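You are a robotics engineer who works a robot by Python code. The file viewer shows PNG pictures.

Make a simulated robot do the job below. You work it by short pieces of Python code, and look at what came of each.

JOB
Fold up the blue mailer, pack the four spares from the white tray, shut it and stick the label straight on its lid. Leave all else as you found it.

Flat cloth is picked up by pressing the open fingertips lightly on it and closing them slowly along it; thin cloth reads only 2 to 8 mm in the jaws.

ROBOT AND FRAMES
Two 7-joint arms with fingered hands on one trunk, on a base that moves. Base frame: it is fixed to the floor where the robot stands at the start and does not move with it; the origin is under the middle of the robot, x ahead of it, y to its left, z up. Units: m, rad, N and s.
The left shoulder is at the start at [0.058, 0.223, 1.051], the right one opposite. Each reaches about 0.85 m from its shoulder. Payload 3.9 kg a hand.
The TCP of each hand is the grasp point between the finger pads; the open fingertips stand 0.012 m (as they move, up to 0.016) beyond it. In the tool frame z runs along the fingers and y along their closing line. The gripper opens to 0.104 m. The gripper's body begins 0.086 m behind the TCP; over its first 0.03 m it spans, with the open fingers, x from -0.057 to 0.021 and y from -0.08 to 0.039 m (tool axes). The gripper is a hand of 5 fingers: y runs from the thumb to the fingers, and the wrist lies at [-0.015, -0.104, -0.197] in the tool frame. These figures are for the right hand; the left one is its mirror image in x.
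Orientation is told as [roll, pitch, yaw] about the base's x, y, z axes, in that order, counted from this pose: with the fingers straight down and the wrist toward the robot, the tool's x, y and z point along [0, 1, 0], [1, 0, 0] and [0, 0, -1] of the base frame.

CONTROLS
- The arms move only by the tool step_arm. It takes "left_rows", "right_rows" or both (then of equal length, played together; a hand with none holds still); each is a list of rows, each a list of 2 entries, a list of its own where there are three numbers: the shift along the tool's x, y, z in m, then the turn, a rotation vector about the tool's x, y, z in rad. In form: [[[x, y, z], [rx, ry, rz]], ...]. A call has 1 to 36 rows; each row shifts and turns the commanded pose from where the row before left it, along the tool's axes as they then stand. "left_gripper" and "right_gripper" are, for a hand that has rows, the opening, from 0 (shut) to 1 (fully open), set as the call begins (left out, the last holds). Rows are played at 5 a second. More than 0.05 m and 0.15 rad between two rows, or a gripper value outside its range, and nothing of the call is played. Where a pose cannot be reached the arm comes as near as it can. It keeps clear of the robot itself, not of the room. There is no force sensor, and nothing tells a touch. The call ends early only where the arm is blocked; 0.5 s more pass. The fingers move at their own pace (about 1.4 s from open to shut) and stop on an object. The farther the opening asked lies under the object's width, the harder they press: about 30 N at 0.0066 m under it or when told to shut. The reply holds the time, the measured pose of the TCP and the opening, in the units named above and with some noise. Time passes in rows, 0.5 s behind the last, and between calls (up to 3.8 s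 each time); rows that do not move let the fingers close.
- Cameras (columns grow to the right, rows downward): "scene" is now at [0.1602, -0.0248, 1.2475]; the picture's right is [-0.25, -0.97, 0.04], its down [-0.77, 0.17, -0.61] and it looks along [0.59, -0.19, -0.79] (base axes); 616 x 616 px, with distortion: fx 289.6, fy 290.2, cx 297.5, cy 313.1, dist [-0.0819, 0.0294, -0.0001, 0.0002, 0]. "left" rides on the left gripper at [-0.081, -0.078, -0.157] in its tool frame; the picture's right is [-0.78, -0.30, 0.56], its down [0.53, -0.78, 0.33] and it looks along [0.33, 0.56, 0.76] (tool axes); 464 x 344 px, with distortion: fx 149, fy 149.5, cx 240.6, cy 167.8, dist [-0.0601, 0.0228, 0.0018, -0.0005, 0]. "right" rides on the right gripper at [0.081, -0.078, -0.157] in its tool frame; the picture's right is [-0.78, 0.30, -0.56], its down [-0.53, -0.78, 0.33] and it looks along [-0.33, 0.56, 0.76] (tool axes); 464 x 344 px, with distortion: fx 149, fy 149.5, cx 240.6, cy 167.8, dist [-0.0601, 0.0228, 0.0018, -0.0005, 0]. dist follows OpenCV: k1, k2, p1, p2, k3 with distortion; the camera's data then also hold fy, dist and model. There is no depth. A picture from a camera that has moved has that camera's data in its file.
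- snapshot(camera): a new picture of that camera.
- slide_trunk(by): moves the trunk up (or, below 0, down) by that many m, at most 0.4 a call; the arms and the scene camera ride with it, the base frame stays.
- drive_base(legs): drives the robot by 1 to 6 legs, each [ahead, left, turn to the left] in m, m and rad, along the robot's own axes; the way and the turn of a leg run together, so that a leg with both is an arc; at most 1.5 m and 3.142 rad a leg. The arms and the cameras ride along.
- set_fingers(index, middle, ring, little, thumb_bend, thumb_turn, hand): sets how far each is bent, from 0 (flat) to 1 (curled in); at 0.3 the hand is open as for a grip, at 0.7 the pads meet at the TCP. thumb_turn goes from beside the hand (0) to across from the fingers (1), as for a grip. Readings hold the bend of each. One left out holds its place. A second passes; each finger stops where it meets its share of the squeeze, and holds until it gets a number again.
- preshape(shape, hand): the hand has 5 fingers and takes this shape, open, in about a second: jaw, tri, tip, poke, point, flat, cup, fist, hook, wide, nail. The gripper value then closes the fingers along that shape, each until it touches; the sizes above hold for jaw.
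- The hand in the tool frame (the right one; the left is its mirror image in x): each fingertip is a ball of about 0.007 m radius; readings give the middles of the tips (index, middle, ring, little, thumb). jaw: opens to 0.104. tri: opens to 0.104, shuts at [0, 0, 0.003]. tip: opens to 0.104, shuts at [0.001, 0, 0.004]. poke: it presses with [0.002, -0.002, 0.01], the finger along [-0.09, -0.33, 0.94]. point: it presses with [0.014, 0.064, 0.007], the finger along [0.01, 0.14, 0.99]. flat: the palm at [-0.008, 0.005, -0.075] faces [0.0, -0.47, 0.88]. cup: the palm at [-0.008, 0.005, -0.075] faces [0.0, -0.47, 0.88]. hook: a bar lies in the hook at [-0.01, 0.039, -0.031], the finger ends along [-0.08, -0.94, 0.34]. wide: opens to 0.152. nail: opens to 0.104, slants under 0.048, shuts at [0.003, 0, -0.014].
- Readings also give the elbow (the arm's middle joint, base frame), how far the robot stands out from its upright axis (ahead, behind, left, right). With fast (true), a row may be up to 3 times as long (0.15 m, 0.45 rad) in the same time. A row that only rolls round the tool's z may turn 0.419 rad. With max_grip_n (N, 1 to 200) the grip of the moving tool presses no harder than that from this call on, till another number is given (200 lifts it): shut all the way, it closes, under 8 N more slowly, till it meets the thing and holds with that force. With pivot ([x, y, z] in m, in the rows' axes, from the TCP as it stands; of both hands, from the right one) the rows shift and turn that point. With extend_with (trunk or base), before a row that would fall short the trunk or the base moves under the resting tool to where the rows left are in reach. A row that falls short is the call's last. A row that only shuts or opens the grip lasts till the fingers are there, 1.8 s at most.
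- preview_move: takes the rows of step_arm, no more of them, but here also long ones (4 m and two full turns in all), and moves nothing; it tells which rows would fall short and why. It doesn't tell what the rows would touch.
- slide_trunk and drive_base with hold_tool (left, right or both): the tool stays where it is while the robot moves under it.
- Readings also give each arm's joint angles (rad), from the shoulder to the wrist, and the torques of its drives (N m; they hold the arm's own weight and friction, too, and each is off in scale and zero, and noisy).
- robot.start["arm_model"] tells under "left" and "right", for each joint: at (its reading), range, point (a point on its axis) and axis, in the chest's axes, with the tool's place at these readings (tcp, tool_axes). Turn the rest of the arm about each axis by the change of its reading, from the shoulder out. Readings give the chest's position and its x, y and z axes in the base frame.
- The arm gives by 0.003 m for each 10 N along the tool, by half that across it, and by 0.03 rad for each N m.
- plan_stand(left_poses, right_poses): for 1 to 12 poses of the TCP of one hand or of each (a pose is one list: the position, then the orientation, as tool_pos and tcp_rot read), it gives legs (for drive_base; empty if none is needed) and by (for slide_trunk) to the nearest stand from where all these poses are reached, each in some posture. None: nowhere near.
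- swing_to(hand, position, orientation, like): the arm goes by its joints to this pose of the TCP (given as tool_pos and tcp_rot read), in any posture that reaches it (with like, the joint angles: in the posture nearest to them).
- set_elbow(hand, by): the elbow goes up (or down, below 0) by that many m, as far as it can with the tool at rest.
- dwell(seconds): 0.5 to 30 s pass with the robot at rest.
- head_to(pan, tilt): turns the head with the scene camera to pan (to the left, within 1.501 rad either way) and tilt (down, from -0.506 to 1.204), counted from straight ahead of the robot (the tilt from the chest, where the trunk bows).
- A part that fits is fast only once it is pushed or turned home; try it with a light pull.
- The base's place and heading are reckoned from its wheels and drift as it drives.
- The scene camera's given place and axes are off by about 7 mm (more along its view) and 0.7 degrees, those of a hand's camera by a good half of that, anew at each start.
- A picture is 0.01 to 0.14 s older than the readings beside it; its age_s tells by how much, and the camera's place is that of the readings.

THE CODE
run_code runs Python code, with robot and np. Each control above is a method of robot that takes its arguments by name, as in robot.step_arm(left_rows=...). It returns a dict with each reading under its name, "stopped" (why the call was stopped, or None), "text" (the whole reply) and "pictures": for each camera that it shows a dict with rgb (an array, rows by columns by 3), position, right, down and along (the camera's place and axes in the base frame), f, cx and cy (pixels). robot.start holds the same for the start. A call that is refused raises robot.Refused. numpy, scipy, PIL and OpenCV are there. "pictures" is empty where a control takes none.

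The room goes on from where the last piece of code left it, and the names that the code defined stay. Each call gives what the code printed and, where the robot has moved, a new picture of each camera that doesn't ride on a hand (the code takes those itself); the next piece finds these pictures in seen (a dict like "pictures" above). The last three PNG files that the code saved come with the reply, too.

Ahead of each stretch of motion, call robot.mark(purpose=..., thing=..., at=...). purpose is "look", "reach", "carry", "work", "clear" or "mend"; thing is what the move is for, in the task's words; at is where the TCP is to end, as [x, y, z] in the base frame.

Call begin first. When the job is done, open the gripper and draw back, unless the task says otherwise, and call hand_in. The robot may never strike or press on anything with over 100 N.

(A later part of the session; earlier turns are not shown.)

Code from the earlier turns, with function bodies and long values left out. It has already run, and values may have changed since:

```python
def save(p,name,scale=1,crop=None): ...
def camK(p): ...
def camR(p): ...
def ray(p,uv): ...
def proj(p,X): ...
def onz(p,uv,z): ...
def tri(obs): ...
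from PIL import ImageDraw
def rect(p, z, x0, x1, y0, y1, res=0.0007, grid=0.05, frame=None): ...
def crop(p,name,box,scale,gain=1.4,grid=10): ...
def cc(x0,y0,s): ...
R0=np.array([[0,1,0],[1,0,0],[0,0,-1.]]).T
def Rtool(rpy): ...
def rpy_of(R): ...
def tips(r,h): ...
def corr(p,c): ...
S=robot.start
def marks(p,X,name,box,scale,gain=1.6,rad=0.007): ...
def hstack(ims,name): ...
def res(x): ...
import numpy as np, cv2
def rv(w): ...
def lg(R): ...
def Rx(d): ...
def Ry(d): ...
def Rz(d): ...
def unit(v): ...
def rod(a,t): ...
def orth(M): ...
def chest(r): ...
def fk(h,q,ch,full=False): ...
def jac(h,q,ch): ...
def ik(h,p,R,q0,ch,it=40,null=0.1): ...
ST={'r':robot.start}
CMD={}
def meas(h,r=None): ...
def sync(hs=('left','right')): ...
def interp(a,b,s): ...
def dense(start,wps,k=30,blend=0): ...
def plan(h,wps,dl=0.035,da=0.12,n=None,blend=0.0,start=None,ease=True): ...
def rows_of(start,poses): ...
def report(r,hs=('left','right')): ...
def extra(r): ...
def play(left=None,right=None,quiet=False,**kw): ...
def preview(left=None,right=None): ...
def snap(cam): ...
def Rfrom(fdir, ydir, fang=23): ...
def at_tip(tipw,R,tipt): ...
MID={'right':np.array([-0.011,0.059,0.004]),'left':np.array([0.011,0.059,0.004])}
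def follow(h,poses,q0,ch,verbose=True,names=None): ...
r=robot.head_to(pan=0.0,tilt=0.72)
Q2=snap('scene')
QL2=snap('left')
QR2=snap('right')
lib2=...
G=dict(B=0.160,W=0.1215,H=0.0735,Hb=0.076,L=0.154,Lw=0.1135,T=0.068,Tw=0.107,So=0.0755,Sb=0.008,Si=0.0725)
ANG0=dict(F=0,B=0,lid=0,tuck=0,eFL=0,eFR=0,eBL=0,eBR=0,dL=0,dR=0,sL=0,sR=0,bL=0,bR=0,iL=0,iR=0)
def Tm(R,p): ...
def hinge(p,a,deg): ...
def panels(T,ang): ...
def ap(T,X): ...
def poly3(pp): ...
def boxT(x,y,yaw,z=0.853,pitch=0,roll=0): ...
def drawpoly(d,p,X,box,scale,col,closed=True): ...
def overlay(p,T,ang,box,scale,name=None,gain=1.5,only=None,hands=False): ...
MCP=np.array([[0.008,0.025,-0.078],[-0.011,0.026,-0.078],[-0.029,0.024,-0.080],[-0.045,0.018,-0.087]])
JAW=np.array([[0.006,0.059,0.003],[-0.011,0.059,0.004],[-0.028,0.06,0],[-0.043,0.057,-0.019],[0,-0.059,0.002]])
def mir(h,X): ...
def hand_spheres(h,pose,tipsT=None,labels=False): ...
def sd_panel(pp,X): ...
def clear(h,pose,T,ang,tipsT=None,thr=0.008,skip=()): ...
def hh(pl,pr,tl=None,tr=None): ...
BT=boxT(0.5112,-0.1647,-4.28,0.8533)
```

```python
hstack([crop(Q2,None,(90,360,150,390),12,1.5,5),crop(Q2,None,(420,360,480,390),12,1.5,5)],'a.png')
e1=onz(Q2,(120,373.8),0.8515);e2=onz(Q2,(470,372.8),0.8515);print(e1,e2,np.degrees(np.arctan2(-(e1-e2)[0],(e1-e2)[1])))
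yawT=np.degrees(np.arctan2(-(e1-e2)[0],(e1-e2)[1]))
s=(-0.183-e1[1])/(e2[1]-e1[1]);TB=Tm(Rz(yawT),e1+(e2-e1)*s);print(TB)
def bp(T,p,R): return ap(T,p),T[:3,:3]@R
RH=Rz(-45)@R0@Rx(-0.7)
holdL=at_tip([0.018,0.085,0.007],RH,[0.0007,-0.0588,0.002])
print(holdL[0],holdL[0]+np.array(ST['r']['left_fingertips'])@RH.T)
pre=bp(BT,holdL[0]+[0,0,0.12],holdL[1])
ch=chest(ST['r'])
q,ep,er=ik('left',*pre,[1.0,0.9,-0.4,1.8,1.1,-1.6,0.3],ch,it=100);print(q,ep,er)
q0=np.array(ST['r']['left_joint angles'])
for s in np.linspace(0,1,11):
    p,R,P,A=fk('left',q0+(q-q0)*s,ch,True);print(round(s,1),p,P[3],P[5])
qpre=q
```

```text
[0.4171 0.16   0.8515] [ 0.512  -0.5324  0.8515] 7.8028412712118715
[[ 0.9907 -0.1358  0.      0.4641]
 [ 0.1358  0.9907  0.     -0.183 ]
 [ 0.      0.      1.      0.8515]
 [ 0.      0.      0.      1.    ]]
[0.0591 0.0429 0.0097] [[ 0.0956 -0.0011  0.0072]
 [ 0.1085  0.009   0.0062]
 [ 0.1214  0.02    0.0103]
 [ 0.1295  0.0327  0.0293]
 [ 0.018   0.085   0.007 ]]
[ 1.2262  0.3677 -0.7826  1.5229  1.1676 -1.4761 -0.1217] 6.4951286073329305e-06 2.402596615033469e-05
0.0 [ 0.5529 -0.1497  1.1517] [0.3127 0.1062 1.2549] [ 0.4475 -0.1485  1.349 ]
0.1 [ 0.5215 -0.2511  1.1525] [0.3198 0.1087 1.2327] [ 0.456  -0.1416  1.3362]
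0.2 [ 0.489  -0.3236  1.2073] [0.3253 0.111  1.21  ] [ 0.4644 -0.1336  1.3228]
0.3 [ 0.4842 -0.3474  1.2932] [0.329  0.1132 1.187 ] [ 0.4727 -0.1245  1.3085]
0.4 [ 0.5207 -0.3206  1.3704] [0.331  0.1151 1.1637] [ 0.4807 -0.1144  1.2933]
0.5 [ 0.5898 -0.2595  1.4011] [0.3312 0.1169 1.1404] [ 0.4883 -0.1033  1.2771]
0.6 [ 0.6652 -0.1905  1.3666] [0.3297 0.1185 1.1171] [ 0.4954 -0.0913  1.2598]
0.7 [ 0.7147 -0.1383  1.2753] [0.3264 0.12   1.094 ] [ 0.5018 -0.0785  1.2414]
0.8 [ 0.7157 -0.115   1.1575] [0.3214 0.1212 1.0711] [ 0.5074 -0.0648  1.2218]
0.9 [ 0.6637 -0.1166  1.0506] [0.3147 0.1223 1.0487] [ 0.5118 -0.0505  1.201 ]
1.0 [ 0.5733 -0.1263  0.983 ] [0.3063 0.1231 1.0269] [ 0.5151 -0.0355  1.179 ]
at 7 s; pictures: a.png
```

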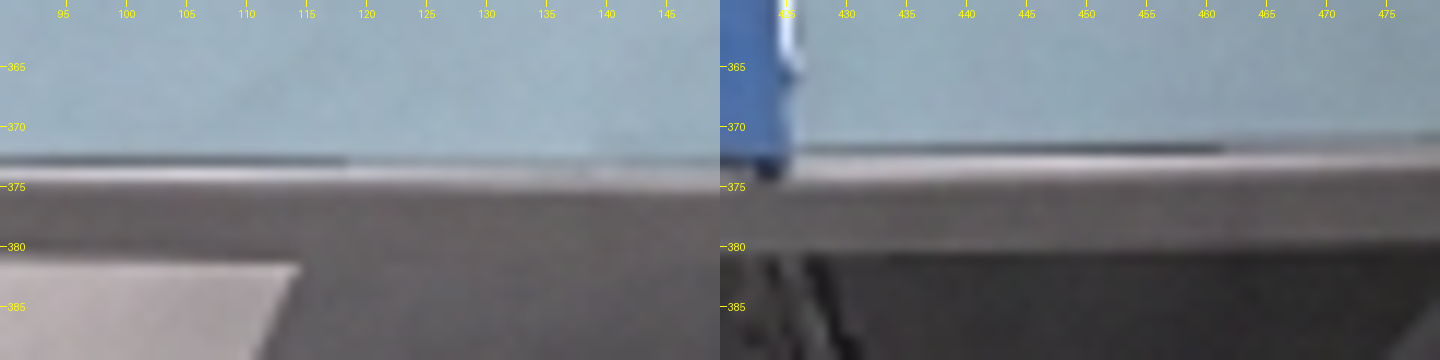

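```python
BT1=TB@Tm(np.eye(3),[-0.045,0,0.0018])
pA=plan('left',[bp(BT,holdL[0]+[0,0,0.06],holdL[1]),bp(BT,holdL[0]+[0,0,0.008],holdL[1])],blend=0.03)
pB=plan('left',[bp(BT1,*holdL)],start=pA[-1])
def seesaw(deg): return TB@hinge([0,0,0],[0,-1,0],deg)@np.linalg.inv(TB)
pC=[bp(seesaw(a)@BT1,*holdL) for a in (5,10,15,20)]
print(len(pA),len(pB))
r=preview(left=pA+pB+pC)
print({k:v for k,v in r.items() if k!='text'})
```

```text
11 4
left hand would fall short: row 9, 10 (row 9: joint 7 at its end (1 is at the shoulder); short by 0.02 m and 0.07 rad; another posture of the arm reaches the last pose; with extend_with the robot looks for a place from which the rows are in reach)
left fingertips at the last pose, as now bent (base frame): [[0.509, -0.178, 0.878], [0.52, -0.165, 0.881], [0.529, -0.152, 0.89], [0.528, -0.139, 0.91], [0.424, -0.102, 0.851]]
{'stopped': None, 'left hand would fall short': 'row 9, 10 (row 9: joint 7 at its end (1 is at the shoulder); short by 0.02 m and 0.07 rad; another posture of the arm reaches the last pose; with extend_with the robot looks for a place from which the rows are in reach)', 'left fingertips at the last pose, as now bent (base frame)': [[0.509, -0.178, 0.878], [0.52, -0.165, 0.881], [0.529, -0.152, 0.89], [0.528, -0.139, 0.91], [0.424, -0.102, 0.851]], 'pictures': {}}
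at 7 s; pictures: scene
```

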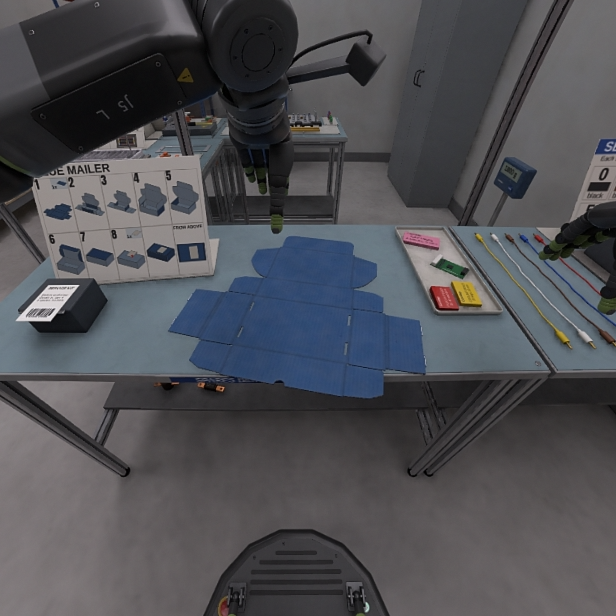

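```python
robot.mark(purpose="reach", thing="base panel of the blue mailer", at=bp(BT,*holdL)[0].tolist())
try:
    r=robot.swing_to(hand='left',position=pre[0].tolist(),orientation=rpy_of(pre[1]).tolist(),like=qpre.tolist())
    ST['r']=r; CMD['left']=pre; report(r); extra(r); print(r['time'])
except robot.Refused as e: print('refused',e)
```

```text
left pos [ 0.5734 -0.1263  0.9824] err mm [ 0.1 -0.  -0.6] rot err [ 0.004 -0.    -0.002] w 0.1036 q [1.22, 0.358, -0.766, 1.532, 1.154, -1.494, -0.119]
right pos [ 0.516  -0.5781  1.0955] err mm [ 0.1 -0.1  0.1] rot err [0. 0. 0.] w 0.1037 q [1.052, 1.22, -0.279, 1.962, 1.292, -1.766, 0.469]
13.4
at 13 s; pictures: scene
```

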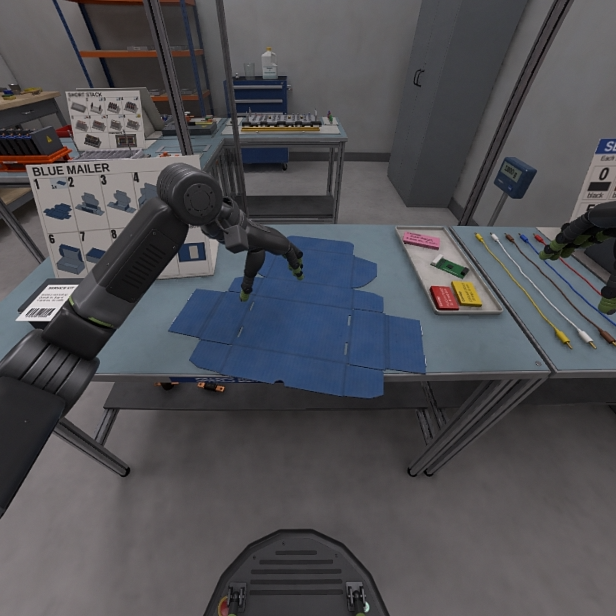

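```python
def Rsc(ang,inc=8,yaw=15):
    # right hand beside a panel turned by ang about the v axis; fingers point along +v, tipped by inc toward the panel, by yaw outward along it
    f=Rz(-yaw)@Rx(inc)@np.array([0,1,0.]); return Ry(-ang)@Rfrom(f,[0,0,-1])
waitR=at_tip([0.255,-0.225,0.035],Rsc(0,-12,20),MID['right'])
print(clear('right',bp(BT1,*waitR),BT1,{},thr=0.05),clear('right',bp(BT1,*waitR),BT,{},thr=0.05),clear('right',bp(BT1,*waitR),seesaw(18)@BT1,{},thr=0.05))
w=bp(BT1,*waitR)
pR=plan('right',[(w[0]+TB[:3,:3]@[0,-0.05,0.07],w[1]),w],blend=0.05)
print(len(pR),min(min(x[2]-r for x,r in hand_spheres('right',p)) for p in pR))
qs=follow('right',[pR[len(pR)//2],pR[-1]],ST['r']['right_joint angles'],chest(ST['r']))
sc=[bp(BT1,*at_tip([0.255,-0.10,0.035],Rsc(0,8,20),MID['right']))]
for a in (40,70,100,120):
    Th=hinge([0.16,0,0],[0,-1,0],a)
    sc.append(bp(BT1,*at_tip(ap(Th,[0.255,-0.10,-0.009]),Rsc(min(a,90),12,15),MID['right'])))
    print(a,clear('right',sc[-1],BT1,{'B':a},thr=0.02),hh(bp(BT1,*holdL),sc[-1]),clear('left',bp(BT1,*holdL),BT1,{'B':a},thr=0.03,skip=('base',)))
follow('right',sc,qs[-1],chest(ST['r']))
r=preview(right=pR+sc)
r=preview(left=pA[-1:]+pB+pC)
```

```text
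{'eBR': ('f2', np.float64(41.9)), 'table': ('f3', np.float64(27.4))} {'eBR': ('f2', np.float64(26.6)), 'sR': ('f3', np.float64(32.8)), 'bR': ('f3', np.float64(30.8)), 'iR': ('f3', np.float64(29.8)), 'table': ('f3', np.float64(27.4))} {'eBR': ('f2', np.float64(37.9)), 'iR': ('p3', np.float64(41.7)), 'table': ('f3', np.float64(27.4))}
23 0.878874647473235
0 [ 1.4   0.94 -0.85  1.1   1.74 -1.67  1.22] worst 0.0 elbow [ 0.33 -0.69  1.1 ] wrist [ 0.61 -0.65  1.21]
1 [ 1.07  0.68 -0.72  0.88  2.03 -1.28  1.77] worst 0.0 elbow [ 0.35 -0.62  1.01] wrist [ 0.65 -0.6   1.01]
40 {'B': ('f2', np.float64(3.3)), 'lid': ('f1', np.float64(0.0)), 'eBR': ('palm', np.float64(2.1)), 'dR': ('f0', np.float64(2.6)), 'iR': ('fl', np.float64(7.9)), 'table': ('wrist', np.float64(-30.5))} ('f2', 'f2', 148) {'F': ('t', np.float64(11.1)), 'sL': ('t', np.float64(29.7)), 'table': ('f1', np.float64(1.2))}
70 {'B': ('f2', np.float64(3.3)), 'lid': ('f1', np.float64(-0.0)), 'eBR': ('palm', np.float64(2.1)), 'dR': ('f0', np.float64(2.6)), 'iR': ('fl', np.float64(5.5)), 'table': ('wrist', np.float64(-27.2))} ('f0', 'f2', 138) {'F': ('t', np.float64(11.1)), 'sL': ('t', np.float64(29.7)), 'table': ('f1', np.float64(1.2))}
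100 {'B': ('f2', np.float64(0.2)), 'lid': ('f1', np.float64(0.0)), 'eBR': ('palm', np.float64(-4.9)), 'dR': ('f1', np.float64(2.6)), 'iR': ('fl', np.float64(3.5)), 'table': ('wrist', np.float64(-28.8))} ('f0', 'f2', 114) {'F': ('t', np.float64(11.1)), 'B': ('f3', np.float64(17.8)), 'lid': ('f3', np.float64(18.9)), 'sL': ('t', np.float64(29.7)), 'table': ('f1', np.float64(1.2))}
120 {'B': ('f3', np.float64(-8.0)), 'lid': ('f2', np.float64(-5.9)), 'eBR': ('palm', np.float64(-12.7)), 'dR': ('f2', np.float64(-1.8)), 'sR': ('palm', np.float64(15.3)), 'bR': ('palm', np.float64(14.3)), 'iR': ('fl', np.float64(-3.5)), 'table': ('wrist', np.float64(-37.1))} ('f0', 'f2', 98) {'F': ('t', np.float64(11.1)), 'B': ('f3', np.float64(-7.2)), 'lid': ('palm', np.float64(-11.0)), 'tuck': ('wrist', np.float64(-9.0)), 'dL': ('fl', np.float64(2.3)), 'sL': ('t', np.float64(29.7)), 'table': ('f1', np.float64(1.2))}
0 [ 0.84  0.45 -0.5   0.97  2.1  -1.12  1.64] worst 0.0 elbow [ 0.33 -0.57  0.94] wrist [ 0.63 -0.5   0.92]
1 [ 0.84  0.28 -0.18  0.7   2.05 -1.46  0.77] worst 0.0 elbow [ 0.34 -0.52  0.93] wrist [ 0.64 -0.51  0.88]
2 [ 0.77  0.25 -0.06  0.83  2.04 -1.58  0.34] worst 0.0 elbow [ 0.32 -0.51  0.91] wrist [ 0.62 -0.51  0.88]
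3 [ 0.66  0.25 -0.02  1.01  2.06 -1.64  0.07] worst 0.0 elbow [ 0.3  -0.52  0.89] wrist [ 0.6  -0.52  0.88]
4 [ 0.53  0.27  0.    1.17  2.08 -1.62  0.1 ] worst 0.0 elbow [ 0.26 -0.53  0.87] wrist [ 0.57 -0.52  0.87]
every row is in reach
right fingertips at the last pose, as now bent (base frame): [[0.552, -0.277, 0.957], [0.552, -0.271, 0.941], [0.554, -0.27, 0.924], [0.564, -0.281, 0.905], [0.466, -0.353, 0.934]]
every row is in reach
left fingertips at the last pose, as now bent (base frame): [[0.509, -0.179, 0.878], [0.519, -0.166, 0.881], [0.528, -0.154, 0.889], [0.528, -0.141, 0.91], [0.424, -0.103, 0.85]]
at 13 s; pictures: scene
```

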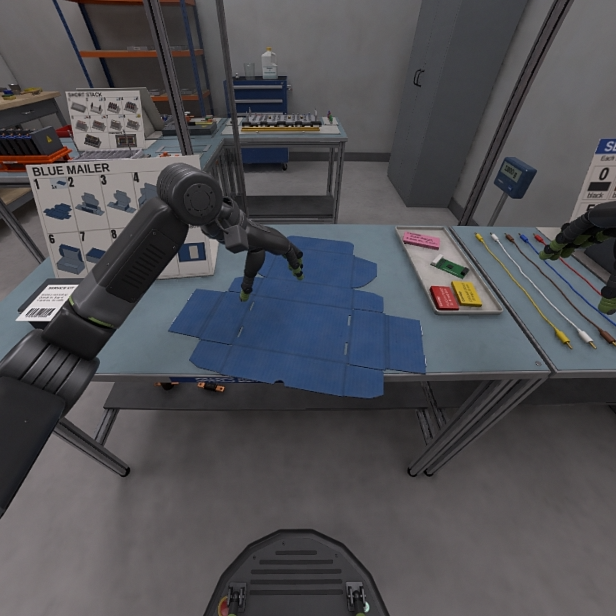

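```python
w=bp(BT1,waitR[0]+[0,-0.02,0.03],waitR[1])
pR=plan('right',[(w[0]+TB[:3,:3]@[0,-0.04,0.05],w[1]),w],blend=0.05,da=0.135)
pL=plan('left',[bp(BT,holdL[0]+[0,0,0.005],holdL[1])],n=len(pR))
robot.mark(purpose="reach", thing="base panel and lid of the blue mailer", at=pL[-1][0].tolist())
r=play(left=pL,right=pR)
def stat(h,r=None):
    r=r or ST['r']; print(h,'err',np.round((meas(h,r)[0]-CMD[h][0])*1000,1),'tips z',np.round(tips(r,h)[:,2]-0.007,4),'bend',r[h+'_bend'],'tq',r[h+'_joint torques'])
stat('left')
Q3=snap('scene');QL3=snap('left');QR3=snap('right')
hstack([overlay(Q3,BT,{},(150,200,616,420),3,hands=False)],'a.png')
hstack([overlay(QL3,BT,{},(0,0,464,344),2),overlay(QR3,BT,{},(0,0,464,344),2)],'b.png')
```

```text
left pos [ 0.5721 -0.1254  0.8694] err mm [-1.2  0.9  1.4] rot err [ 0.004 -0.    -0.002] w 0.1036 q [1.011, 0.386, -0.822, 1.524, 1.054, -1.299, -0.206]
right pos [ 0.713  -0.4133  0.9764] err mm [0.  1.1 0.9] rot err [-0.001  0.002  0.003] w 0.1037 q [1.028, 0.593, -0.344, 0.88, 1.714, -1.487, 1.85]
left err [-1.2  0.9  1.4] tips z [0.8597 0.8588 0.8628 0.8819 0.8599] bend [0.3, 0.3, 0.3, 0.3, 0.3, 0.97] tq [15.09, 0.52, 6.12, 3.99, 0.23, 0.61, -0.01]
at 19 s; pictures: scene, a.png, b.png
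```

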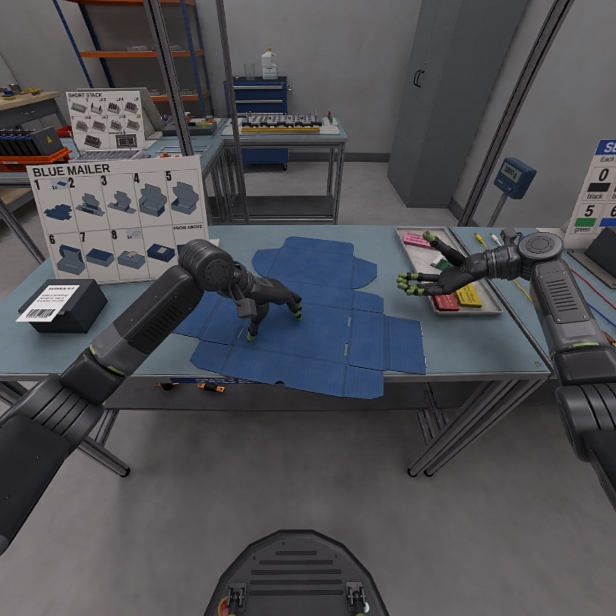

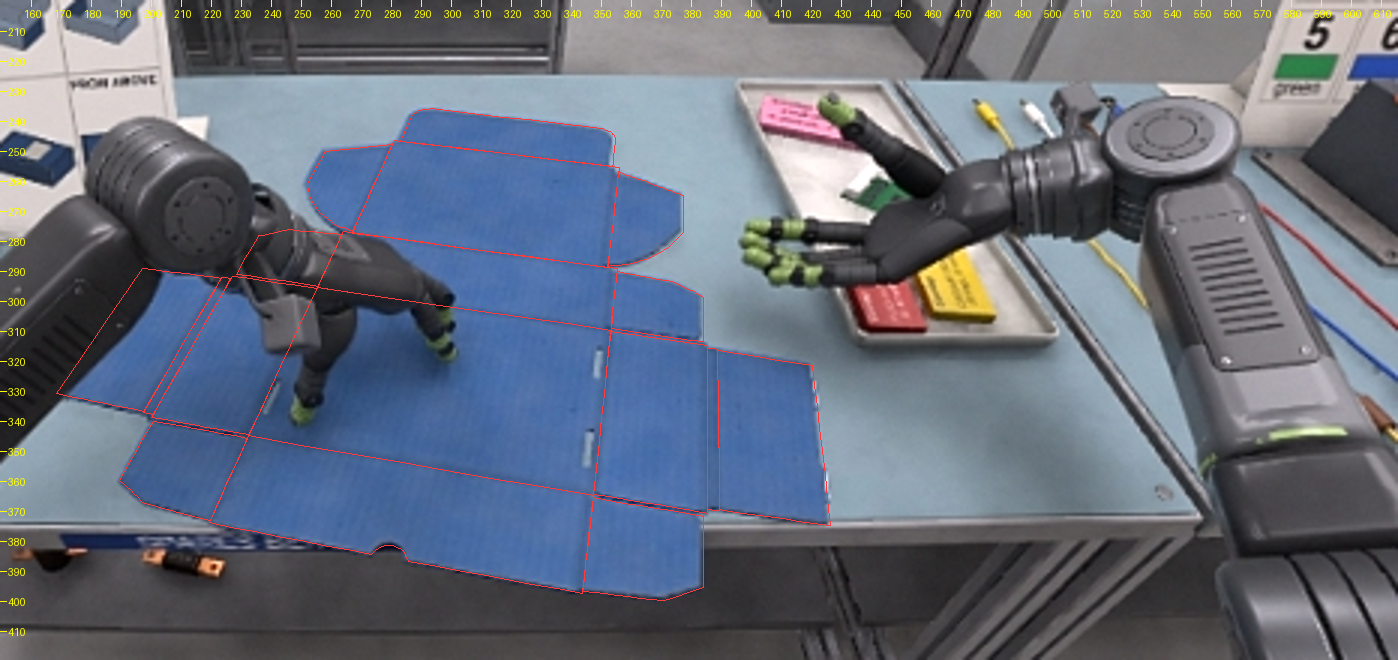

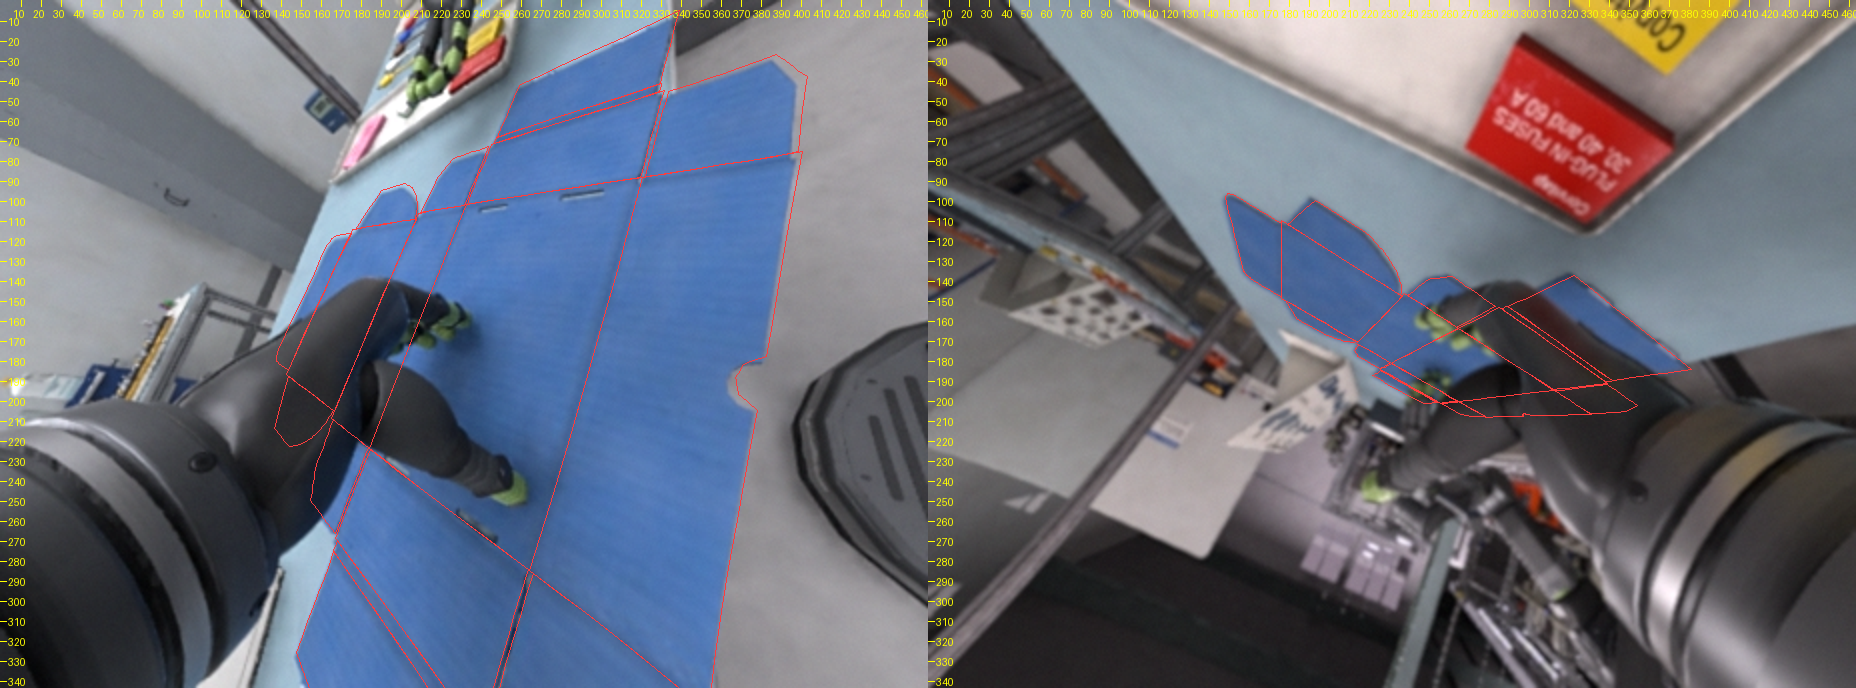

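```python
robot.mark(purpose="work", thing="press the base panel of the blue mailer", at=bp(BT,holdL[0]+[0,0,-0.004],holdL[1])[0].tolist())
tq0=np.array(ST['r']['left_joint torques'])
def force(h,tq0,r=None):
    r=r or ST['r'];J=jac(h,r[h+'_joint angles'],chest(r))[0]; dt=np.array(r[h+'_joint torques'])-tq0
    return -np.linalg.lstsq(J[:3].T,dt,rcond=None)[0]
for dz in (-0.001,-0.004):
    r=play(left=[bp(BT,holdL[0]+[0,0,dz],holdL[1])],quiet=True); stat('left'); print(dz,force('left',tq0),r['left_fingertips'])
```

```text
left err [-1.7  0.5  0.6] tips z [0.8531 0.8521 0.8562 0.8753 0.8529] bend [0.3, 0.3, 0.3, 0.3, 0.3, 0.97] tq [13.6, 1.43, 5.96, 3.43, 0.24, 0.5, -0.03]
-0.001 [ 0.5305 -1.0954  1.9412] [[-0.0053, 0.057, 0.0032], [0.0109, 0.0589, 0.0042], [0.0278, 0.0603, 0.0002], [0.0426, 0.0573, -0.0189], [0.0007, -0.0588, 0.002]]
left err [-0.7  0.5  4. ] tips z [0.8538 0.8529 0.8571 0.8762 0.8529] bend [0.3, 0.3, 0.3, 0.3, 0.3, 0.97] tq [11.64, 1.76, 4.38, 2.67, 0.02, 0.11, -0.03]
-0.004 [ 0.6577 -0.8798  5.8711] [[-0.0053, 0.057, 0.0032], [0.0109, 0.0589, 0.0042], [0.0278, 0.0603, 0.0002], [0.0426, 0.0573, -0.0189], [0.0007, -0.0588, 0.002]]
at 20 s; pictures: scene
```

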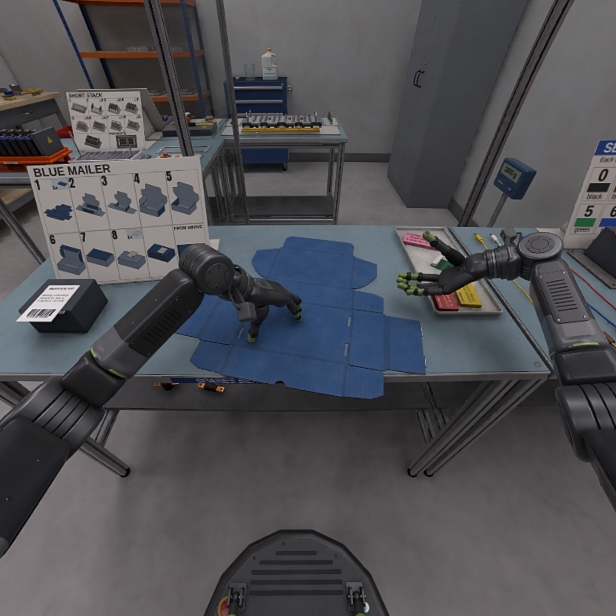

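```python
holdP=(holdL[0]+[0,0,-0.003],holdL[1])
pL=plan('left',[bp(BT1,*holdP)],n=9)
robot.mark(purpose="work", thing="slide the blue mailer blank to the bench edge", at=pL[-1][0].tolist())
r=play(left=pL); stat('left')
Q4=snap('scene');QL4=snap('left');QR4=snap('right')
overlay(Q4,BT1,{},(130,220,480,480),4,'a.png')
hstack([overlay(QL4,BT1,{},(0,0,464,344),2),overlay(QR4,BT1,{},(0,0,464,344),2)],'b.png')
```

```text
left pos [ 0.472  -0.1393  0.8638] err mm [-0.2 -0.8  3.8] rot err [-0.006 -0.006  0.001] w 0.0968 q [0.826, 0.511, -0.845, 2.018, 0.794, -1.391, 0.29]
left err [-0.2 -0.8  3.8] tips z [0.8548 0.8548 0.8578 0.8769 0.8548] bend [0.3, 0.31, 0.3, 0.3, 0.35, 0.97] tq [9.94, 1.3, 4.29, 3.05, 0.33, -0.03, -0.02]
at 22 s; pictures: scene, a.png, b.png
```

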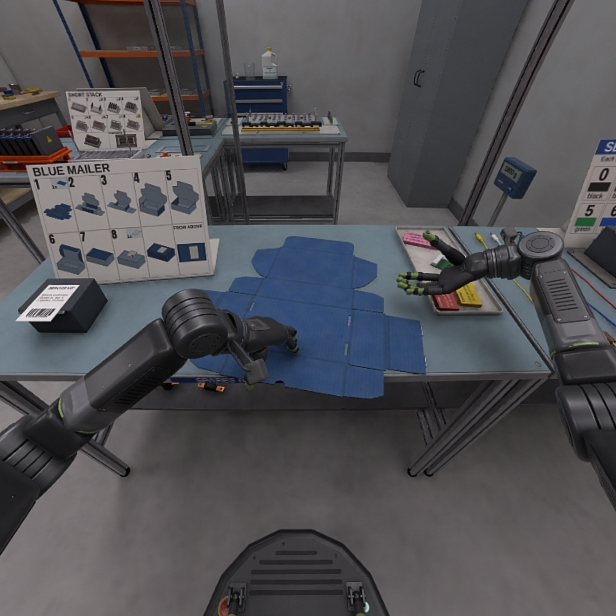

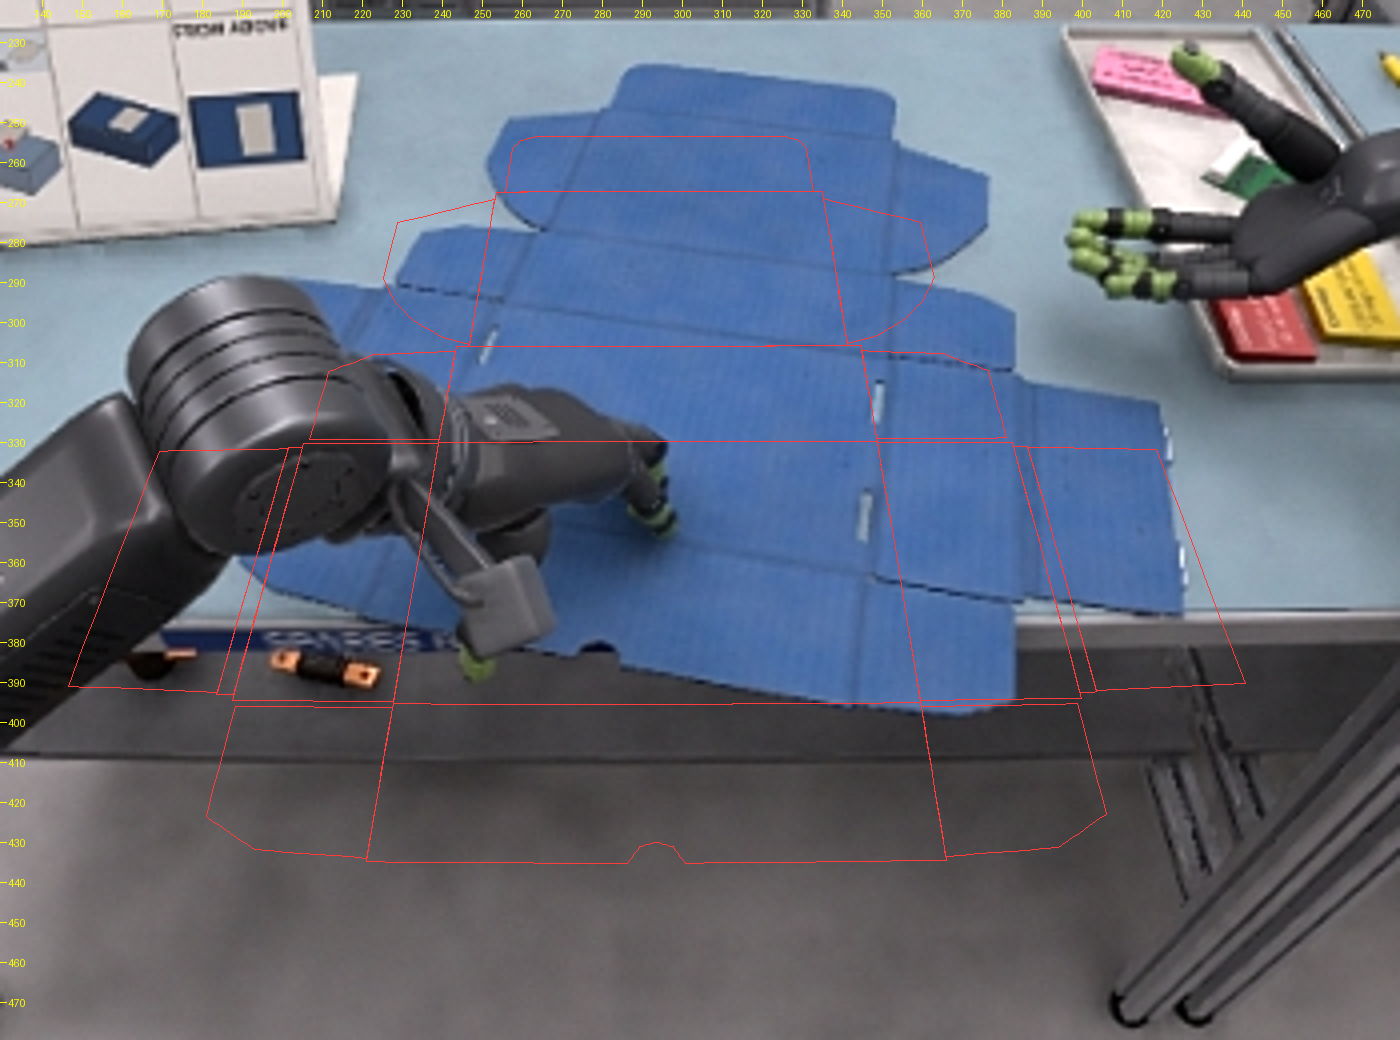

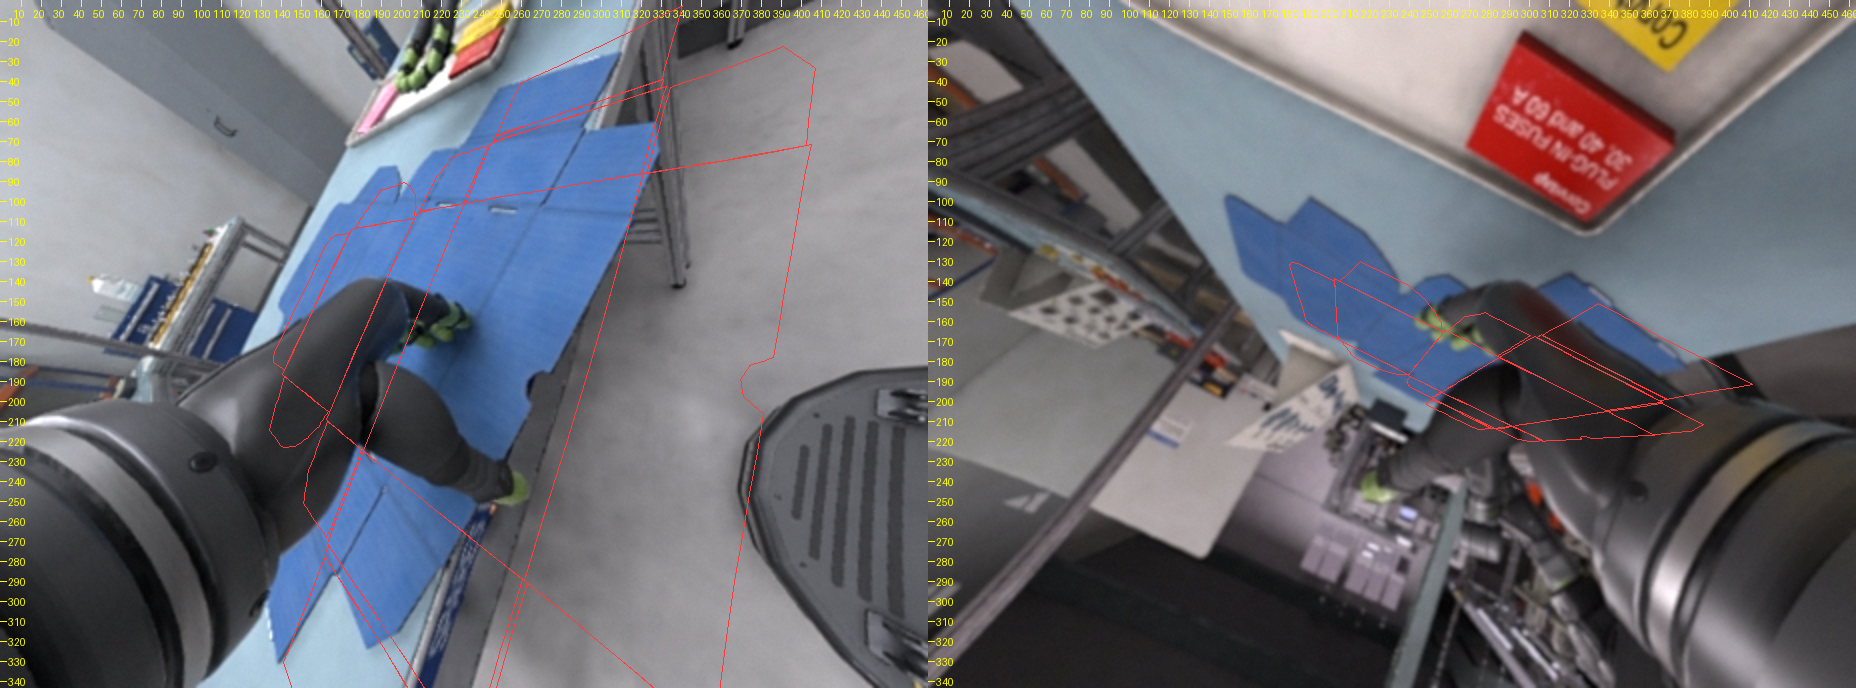

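```python
hstack([overlay(Q4,BT,{},(330,270,440,410),6),overlay(Q3,BT,{},(330,270,440,410),6)],'a.png')
hstack([crop(QL4,None,(200,0,340,140),5),crop(QR4,None,(280,120,400,200),6)],'b.png')
print(np.linalg.inv(BT)@TB)
print(ST['r']['left_fingertips'])
```

```text
[[ 0.9778 -0.2093  0.     -0.0456]
 [ 0.2093  0.9778  0.     -0.0218]
 [ 0.      0.      1.     -0.0018]
 [ 0.      0.      0.      1.    ]]
[[-0.0053, 0.057, 0.0032], [0.0104, 0.0591, 0.0032], [0.0278, 0.0603, 0.0002], [0.0426, 0.0573, -0.0189], [-0.0008, -0.0591, 0.0008]]
at 22 s; pictures: a.png, b.png
```

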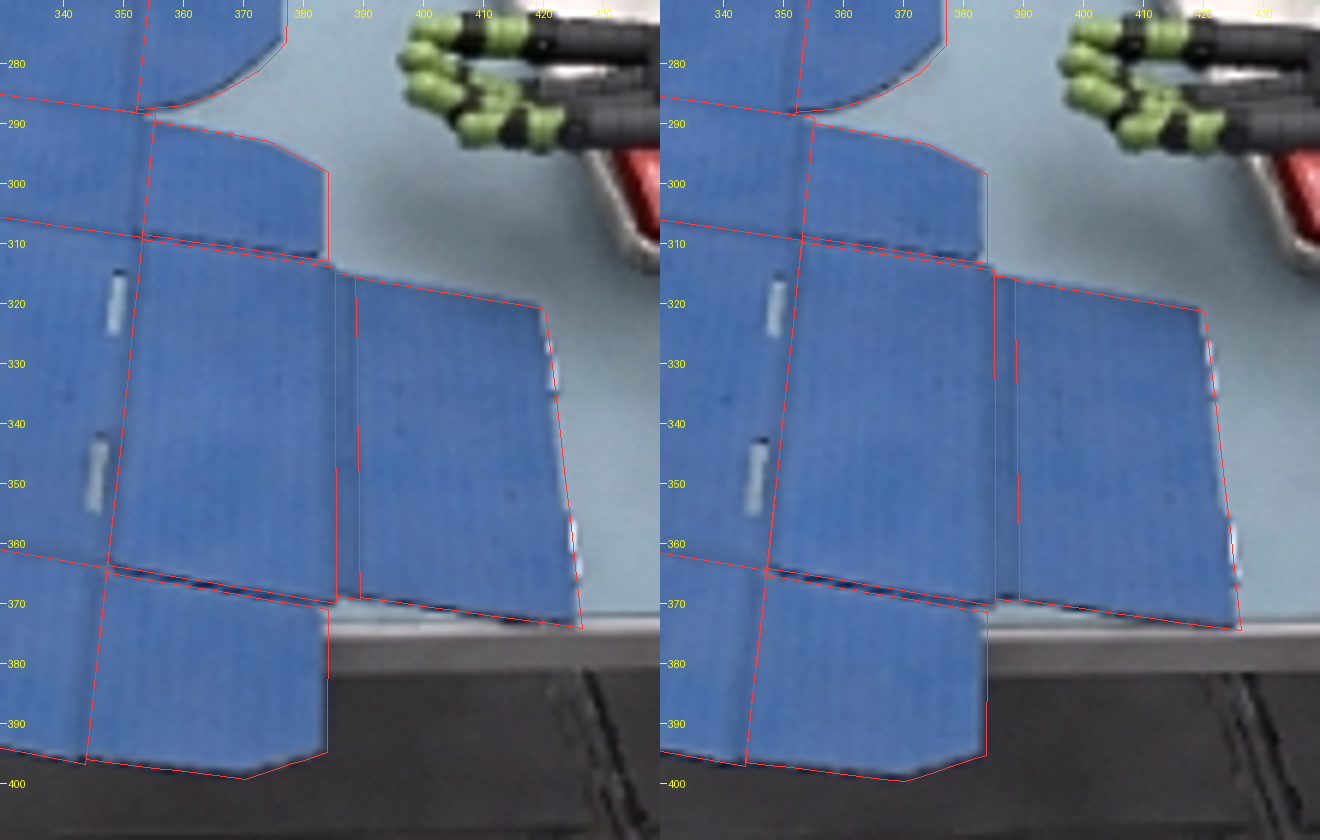

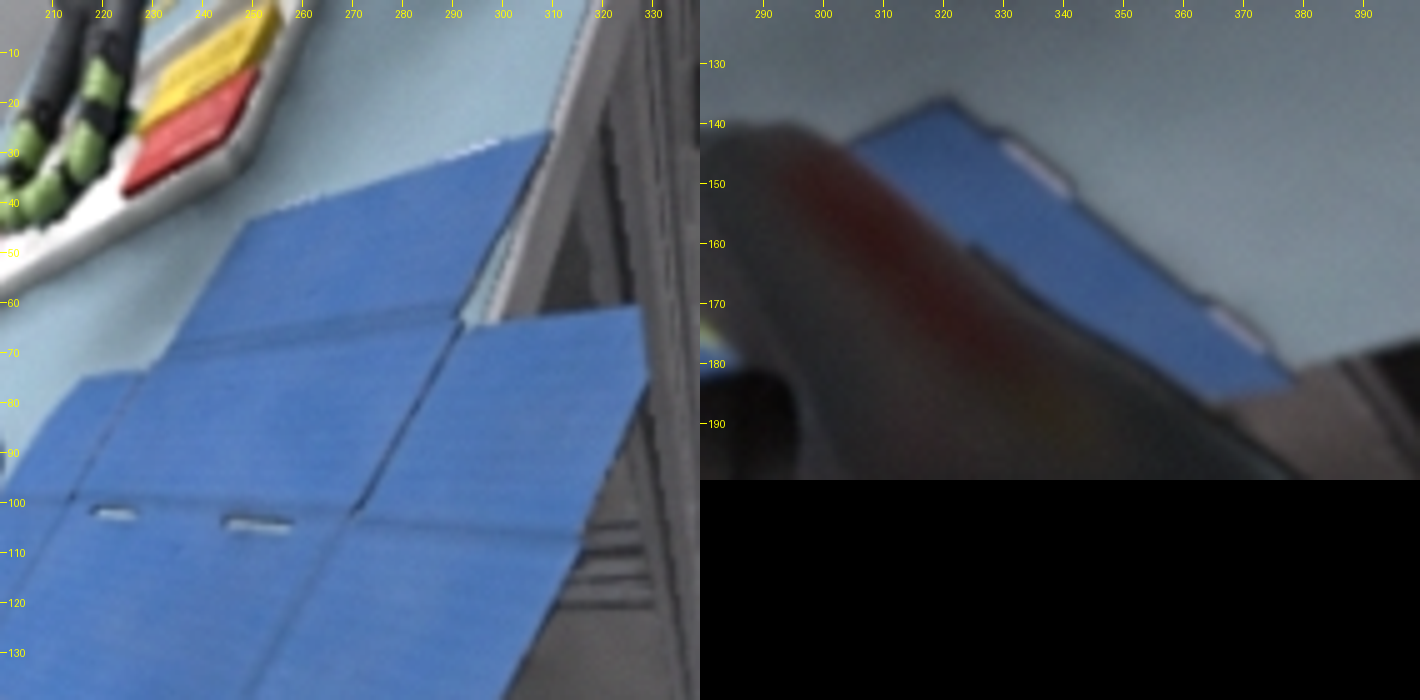

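```python
RH2=Rz(-55)@R0@Rx(-0.7)
hold2=at_tip([0.055,0.095,0.007],RH2,[0.0007,-0.0588,0.002])
def up(p,dz): return (p[0]+np.array([0,0,dz]),p[1])
h2=bp(BT,*hold2)
pL=plan('left',[up(CMD['left'],0.018),up(h2,0.018),up(h2,-0.003)],blend=0.012,dl=0.02)
IDX={'right':np.array([0.006,0.058,0.003]),'left':np.array([-0.006,0.058,0.003])}
def frontR(a,rad=0.056,v=-0.085,off=0.009):
    inc=8-0.2*a
    R=Rfrom(Rz(42)@Ry(-inc)@np.array([1,0,0.]),[0,0,-1])
    return at_tip(ap(hinge([0,0,0],[0,1,0],a),[-rad,v,-off]),R,IDX['right'])
f0=frontR(0)
wp=[(f0[0]+[-0.04,-0.10,0.06],f0[1]),(f0[0]+[-0.06,-0.04,0.045],f0[1]),(f0[0]+[-0.05,-0.03,-0.014],f0[1]),(f0[0]+[0,0,-0.012],f0[1])]
pR=plan('right',[bp(BT,*x) for x in wp],blend=0.02)
print(len(pL),len(pR))
for p in pR: print(clear('right',p,BT,{},thr=0.02))
arc=[bp(BT,*frontR(a)) for a in range(0,121,15)]
for a,p in zip(range(0,121,15),arc): print(a,clear('right',p,BT,{'F':a},thr=0.015),hh(h2,p),clear('left',h2,BT,{'F':a},thr=0.02,skip=('base',)))
r=preview(left=pL,right=pR+arc)
follow('right',[pR[5],pR[-1],arc[-1]],ST['r']['right_joint angles'],chest(ST['r']));
```

```text
10 16
{}
{}
{}
{}
{}
{}
{}
{}
{}
{}
{}
{}
{}
{}
{'F': ('f0', np.float64(13.4))}
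{'F': ('f1', np.float64(12.3)), 'table': ('f0', np.float64(15.9))}
0 {'F': ('f1', np.float64(0.3)), 'eFR': ('f0', np.float64(13.0))} ('f0', 'f0', 177) {'B': ('f2', np.float64(10.5)), 'sL': ('t', np.float64(19.9)), 'table': ('f1', np.float64(1.2))}
15 {'F': ('f0', np.float64(0.8))} ('f0', 'f0', 175) {'B': ('f2', np.float64(10.5)), 'sL': ('t', np.float64(19.9)), 'table': ('f1', np.float64(1.2))}
30 {'F': ('f0', np.float64(0.6))} ('cam', 't', 168) {'B': ('f2', np.float64(10.5)), 'sL': ('t', np.float64(19.9)), 'table': ('f1', np.float64(1.2))}
45 {'F': ('f0', np.float64(0.5))} ('cam', 't', 158) {'B': ('f2', np.float64(10.5)), 'sL': ('t', np.float64(19.9)), 'table': ('f1', np.float64(1.2))}
60 {'F': ('f0', np.float64(0.3))} ('cam', 't', 149) {'B': ('f2', np.float64(10.5)), 'sL': ('t', np.float64(19.9)), 'table': ('f1', np.float64(1.2))}
75 {'F': ('f0', np.float64(0.1))} ('cam', 't', 142) {'B': ('f2', np.float64(10.5)), 'sL': ('t', np.float64(19.9)), 'table': ('f1', np.float64(1.2))}
90 {'F': ('f0', np.float64(-0.2))} ('p0', 'f0', 132) {'B': ('f2', np.float64(10.5)), 'sL': ('t', np.float64(19.9)), 'table': ('f1', np.float64(1.2))}
105 {'F': ('f0', np.float64(-0.4))} ('p0', 'f1', 120) {'B': ('f2', np.float64(10.5)), 'sL': ('t', np.float64(19.9)), 'table': ('f1', np.float64(1.2))}
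120 {'F': ('f0', np.float64(-0.6))} ('p0', 'f1', 109) {'F': ('tb', np.float64(10.4)), 'B': ('f2', np.float64(10.5)), 'sL': ('t', np.float64(19.9)), 'table': ('f1', np.float64(1.2))}
right hand would fall short: row 10, 11 (row 10: joint 4 at its end (1 is at the shoulder); short by 0.021 m and 0.052 rad; another posture of the arm reaches the last pose; with extend_with the robot looks for a place from which the rows are in reach)
left fingertips at the last pose, as now bent (base frame): [[0.627, -0.178, 0.859], [0.642, -0.17, 0.858], [0.657, -0.162, 0.862], [0.668, -0.151, 0.881], [0.572, -0.074, 0.859]]
right fingertips at the last pose, as now bent (base frame): [[0.524, -0.251, 0.907], [0.514, -0.237, 0.906], [0.501, -0.226, 0.906], [0.476, -0.225, 0.906], [0.508, -0.255, 1.023]]
0 [-0.02  0.79  0.02  2.12  1.52 -0.72  2.44] worst 0.0 elbow [ 0.13 -0.69  0.91] wrist [ 0.39 -0.56  0.99]
1 [-0.45  0.06 -0.24  2.24  0.81 -0.39  2.27] worst 0.0 elbow [-0.05 -0.49  0.84] wrist [ 0.23 -0.38  0.87]
2 [ 0.15 -0.27 -0.1   2.36  0.2  -1.52  2.7 ] worst 0.0 elbow [ 0.13 -0.36  0.83] wrist [ 0.34 -0.37  1.04]
at 24 s; pictures: scene
```

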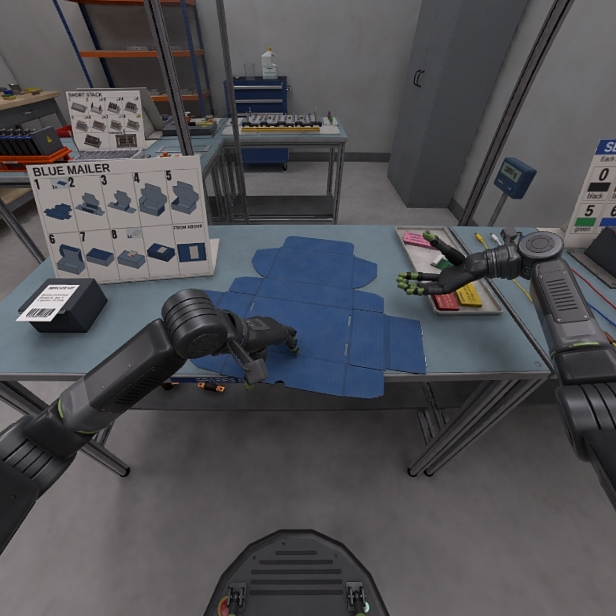

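```python
def frontR(a,rad=0.056,v=-0.077,off=0.0085):
    inc=8-0.1*a
    R=Rfrom(Rz(55)@Ry(-inc)@np.array([1,0,0.]),[0,0,-1])
    return at_tip(ap(hinge([0,0,0],[0,1,0],a),[-rad,v,-off]),R,IDX['right'])
f0=frontR(0)
wp=[(f0[0]+[-0.02,-0.12,0.055],f0[1]),(f0[0]+[-0.05,-0.07,0.035],f0[1]),(f0[0]+[-0.04,-0.04,-0.016],f0[1]),(f0[0]+[0,0,-0.012],f0[1])]
pR=plan('right',[bp(BT,*x) for x in wp],blend=0.02)
print(len(pL),len(pR))
for p in pR: print(clear('right',p,BT,{},thr=0.02),end=' ')
arc=[bp(BT,*frontR(a)) for a in range(0,121,15)]
for a,p in zip(range(0,121,15),arc): print(a,clear('right',p,BT,{'F':a},thr=0.015),hh(h2,p))
r=preview(left=pL,right=pR+arc)
```

```text
10 15
{} {} {} {} {} {} {} {} {} {} {} {} {'F': ('f0', np.float64(19.4))} {'F': ('f0', np.float64(13.5))} {'F': ('f1', np.float64(11.8)), 'table': ('f0', np.float64(14.3))} 0 {'F': ('f1', np.float64(-0.2)), 'eFR': ('f0', np.float64(11.0)), 'table': ('f0', np.float64(14.3))} ('f0', 'f0', 173)
15 {'F': ('f0', np.float64(0.3)), 'eFR': ('f0', np.float64(14.3))} ('f0', 'f0', 172)
30 {'F': ('f0', np.float64(0.1))} ('f0', 'f0', 167)
45 {'F': ('f0', np.float64(-0.0))} ('p0', 'f0', 159)
60 {'F': ('f0', np.float64(-0.3))} ('p0', 'f0', 149)
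75 {'F': ('f0', np.float64(-0.5))} ('p0', 'f0', 138)
90 {'F': ('f0', np.float64(-0.7))} ('p0', 'f0', 126)
105 {'F': ('f0', np.float64(-0.9))} ('p0', 'f0', 115)
120 {'F': ('f0', np.float64(-1.1))} ('f0', 'f0', 105)
every row is in reach
left fingertips at the last pose, as now bent (base frame): [[0.627, -0.178, 0.859], [0.642, -0.17, 0.858], [0.657, -0.162, 0.862], [0.668, -0.151, 0.881], [0.572, -0.074, 0.859]]
right fingertips at the last pose, as now bent (base frame): [[0.525, -0.243, 0.907], [0.513, -0.231, 0.906], [0.497, -0.223, 0.905], [0.474, -0.228, 0.901], [0.496, -0.269, 1.017]]
at 26 s; pictures: scene
```

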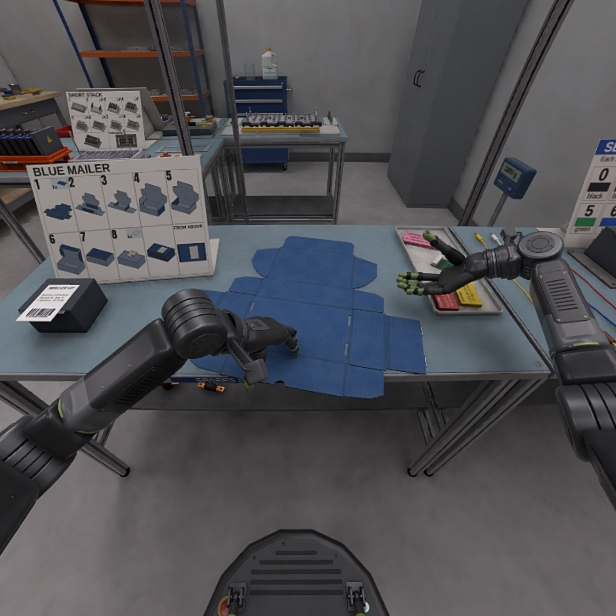

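```python
robot.mark(purpose="reach", thing="front wall of the blue mailer", at=pR[-1][0].tolist())
pL=plan('left',[up(CMD['left'],0.018),up(h2,0.018),up(h2,-0.003)],blend=0.012,n=len(pR))
r=play(left=pL,right=pR,left_gripper=1.0); stat('left')
def look(T,ang,box=(130,220,480,450),sc=4,only=None,cams=('left','right')):
    global QS,QLh,QRh
    QS=snap('scene');QLh=snap('left');QRh=snap('right')
    overlay(QS,T,ang,box,sc,'a.png',only=only)
    hstack([overlay(q,T,ang,(0,0,464,344),2,only=only) for q in (QLh,QRh)],'b.png')
look(BT,{},only=('F','base'))
```

```text
left pos [ 0.6018 -0.1252  0.8643] err mm [-0.8 -0.2  4.3] rot err [-0.006 -0.006  0.005] w 0.0974 q [1.086, 0.311, -0.822, 1.271, 1.197, -1.286, -0.522]
right pos [ 0.4219 -0.2562  0.8843] err mm [-2.5  2.4  3.3] rot err [-0.005  0.003  0.002] w 0.1039 q [-0.344, 0.211, -0.19, 2.211, 1.129, -0.553, 2.145]
left err [-0.8 -0.2  4.3] tips z [0.8552 0.8538 0.8584 0.8774 0.8553] bend [0.3, 0.3, 0.3, 0.3, 0.35, 0.97] tq [13.82, 0.81, 4.59, 3.57, 0.27, 0.26, 0.01]
at 30 s; pictures: scene, a.png, b.png
```

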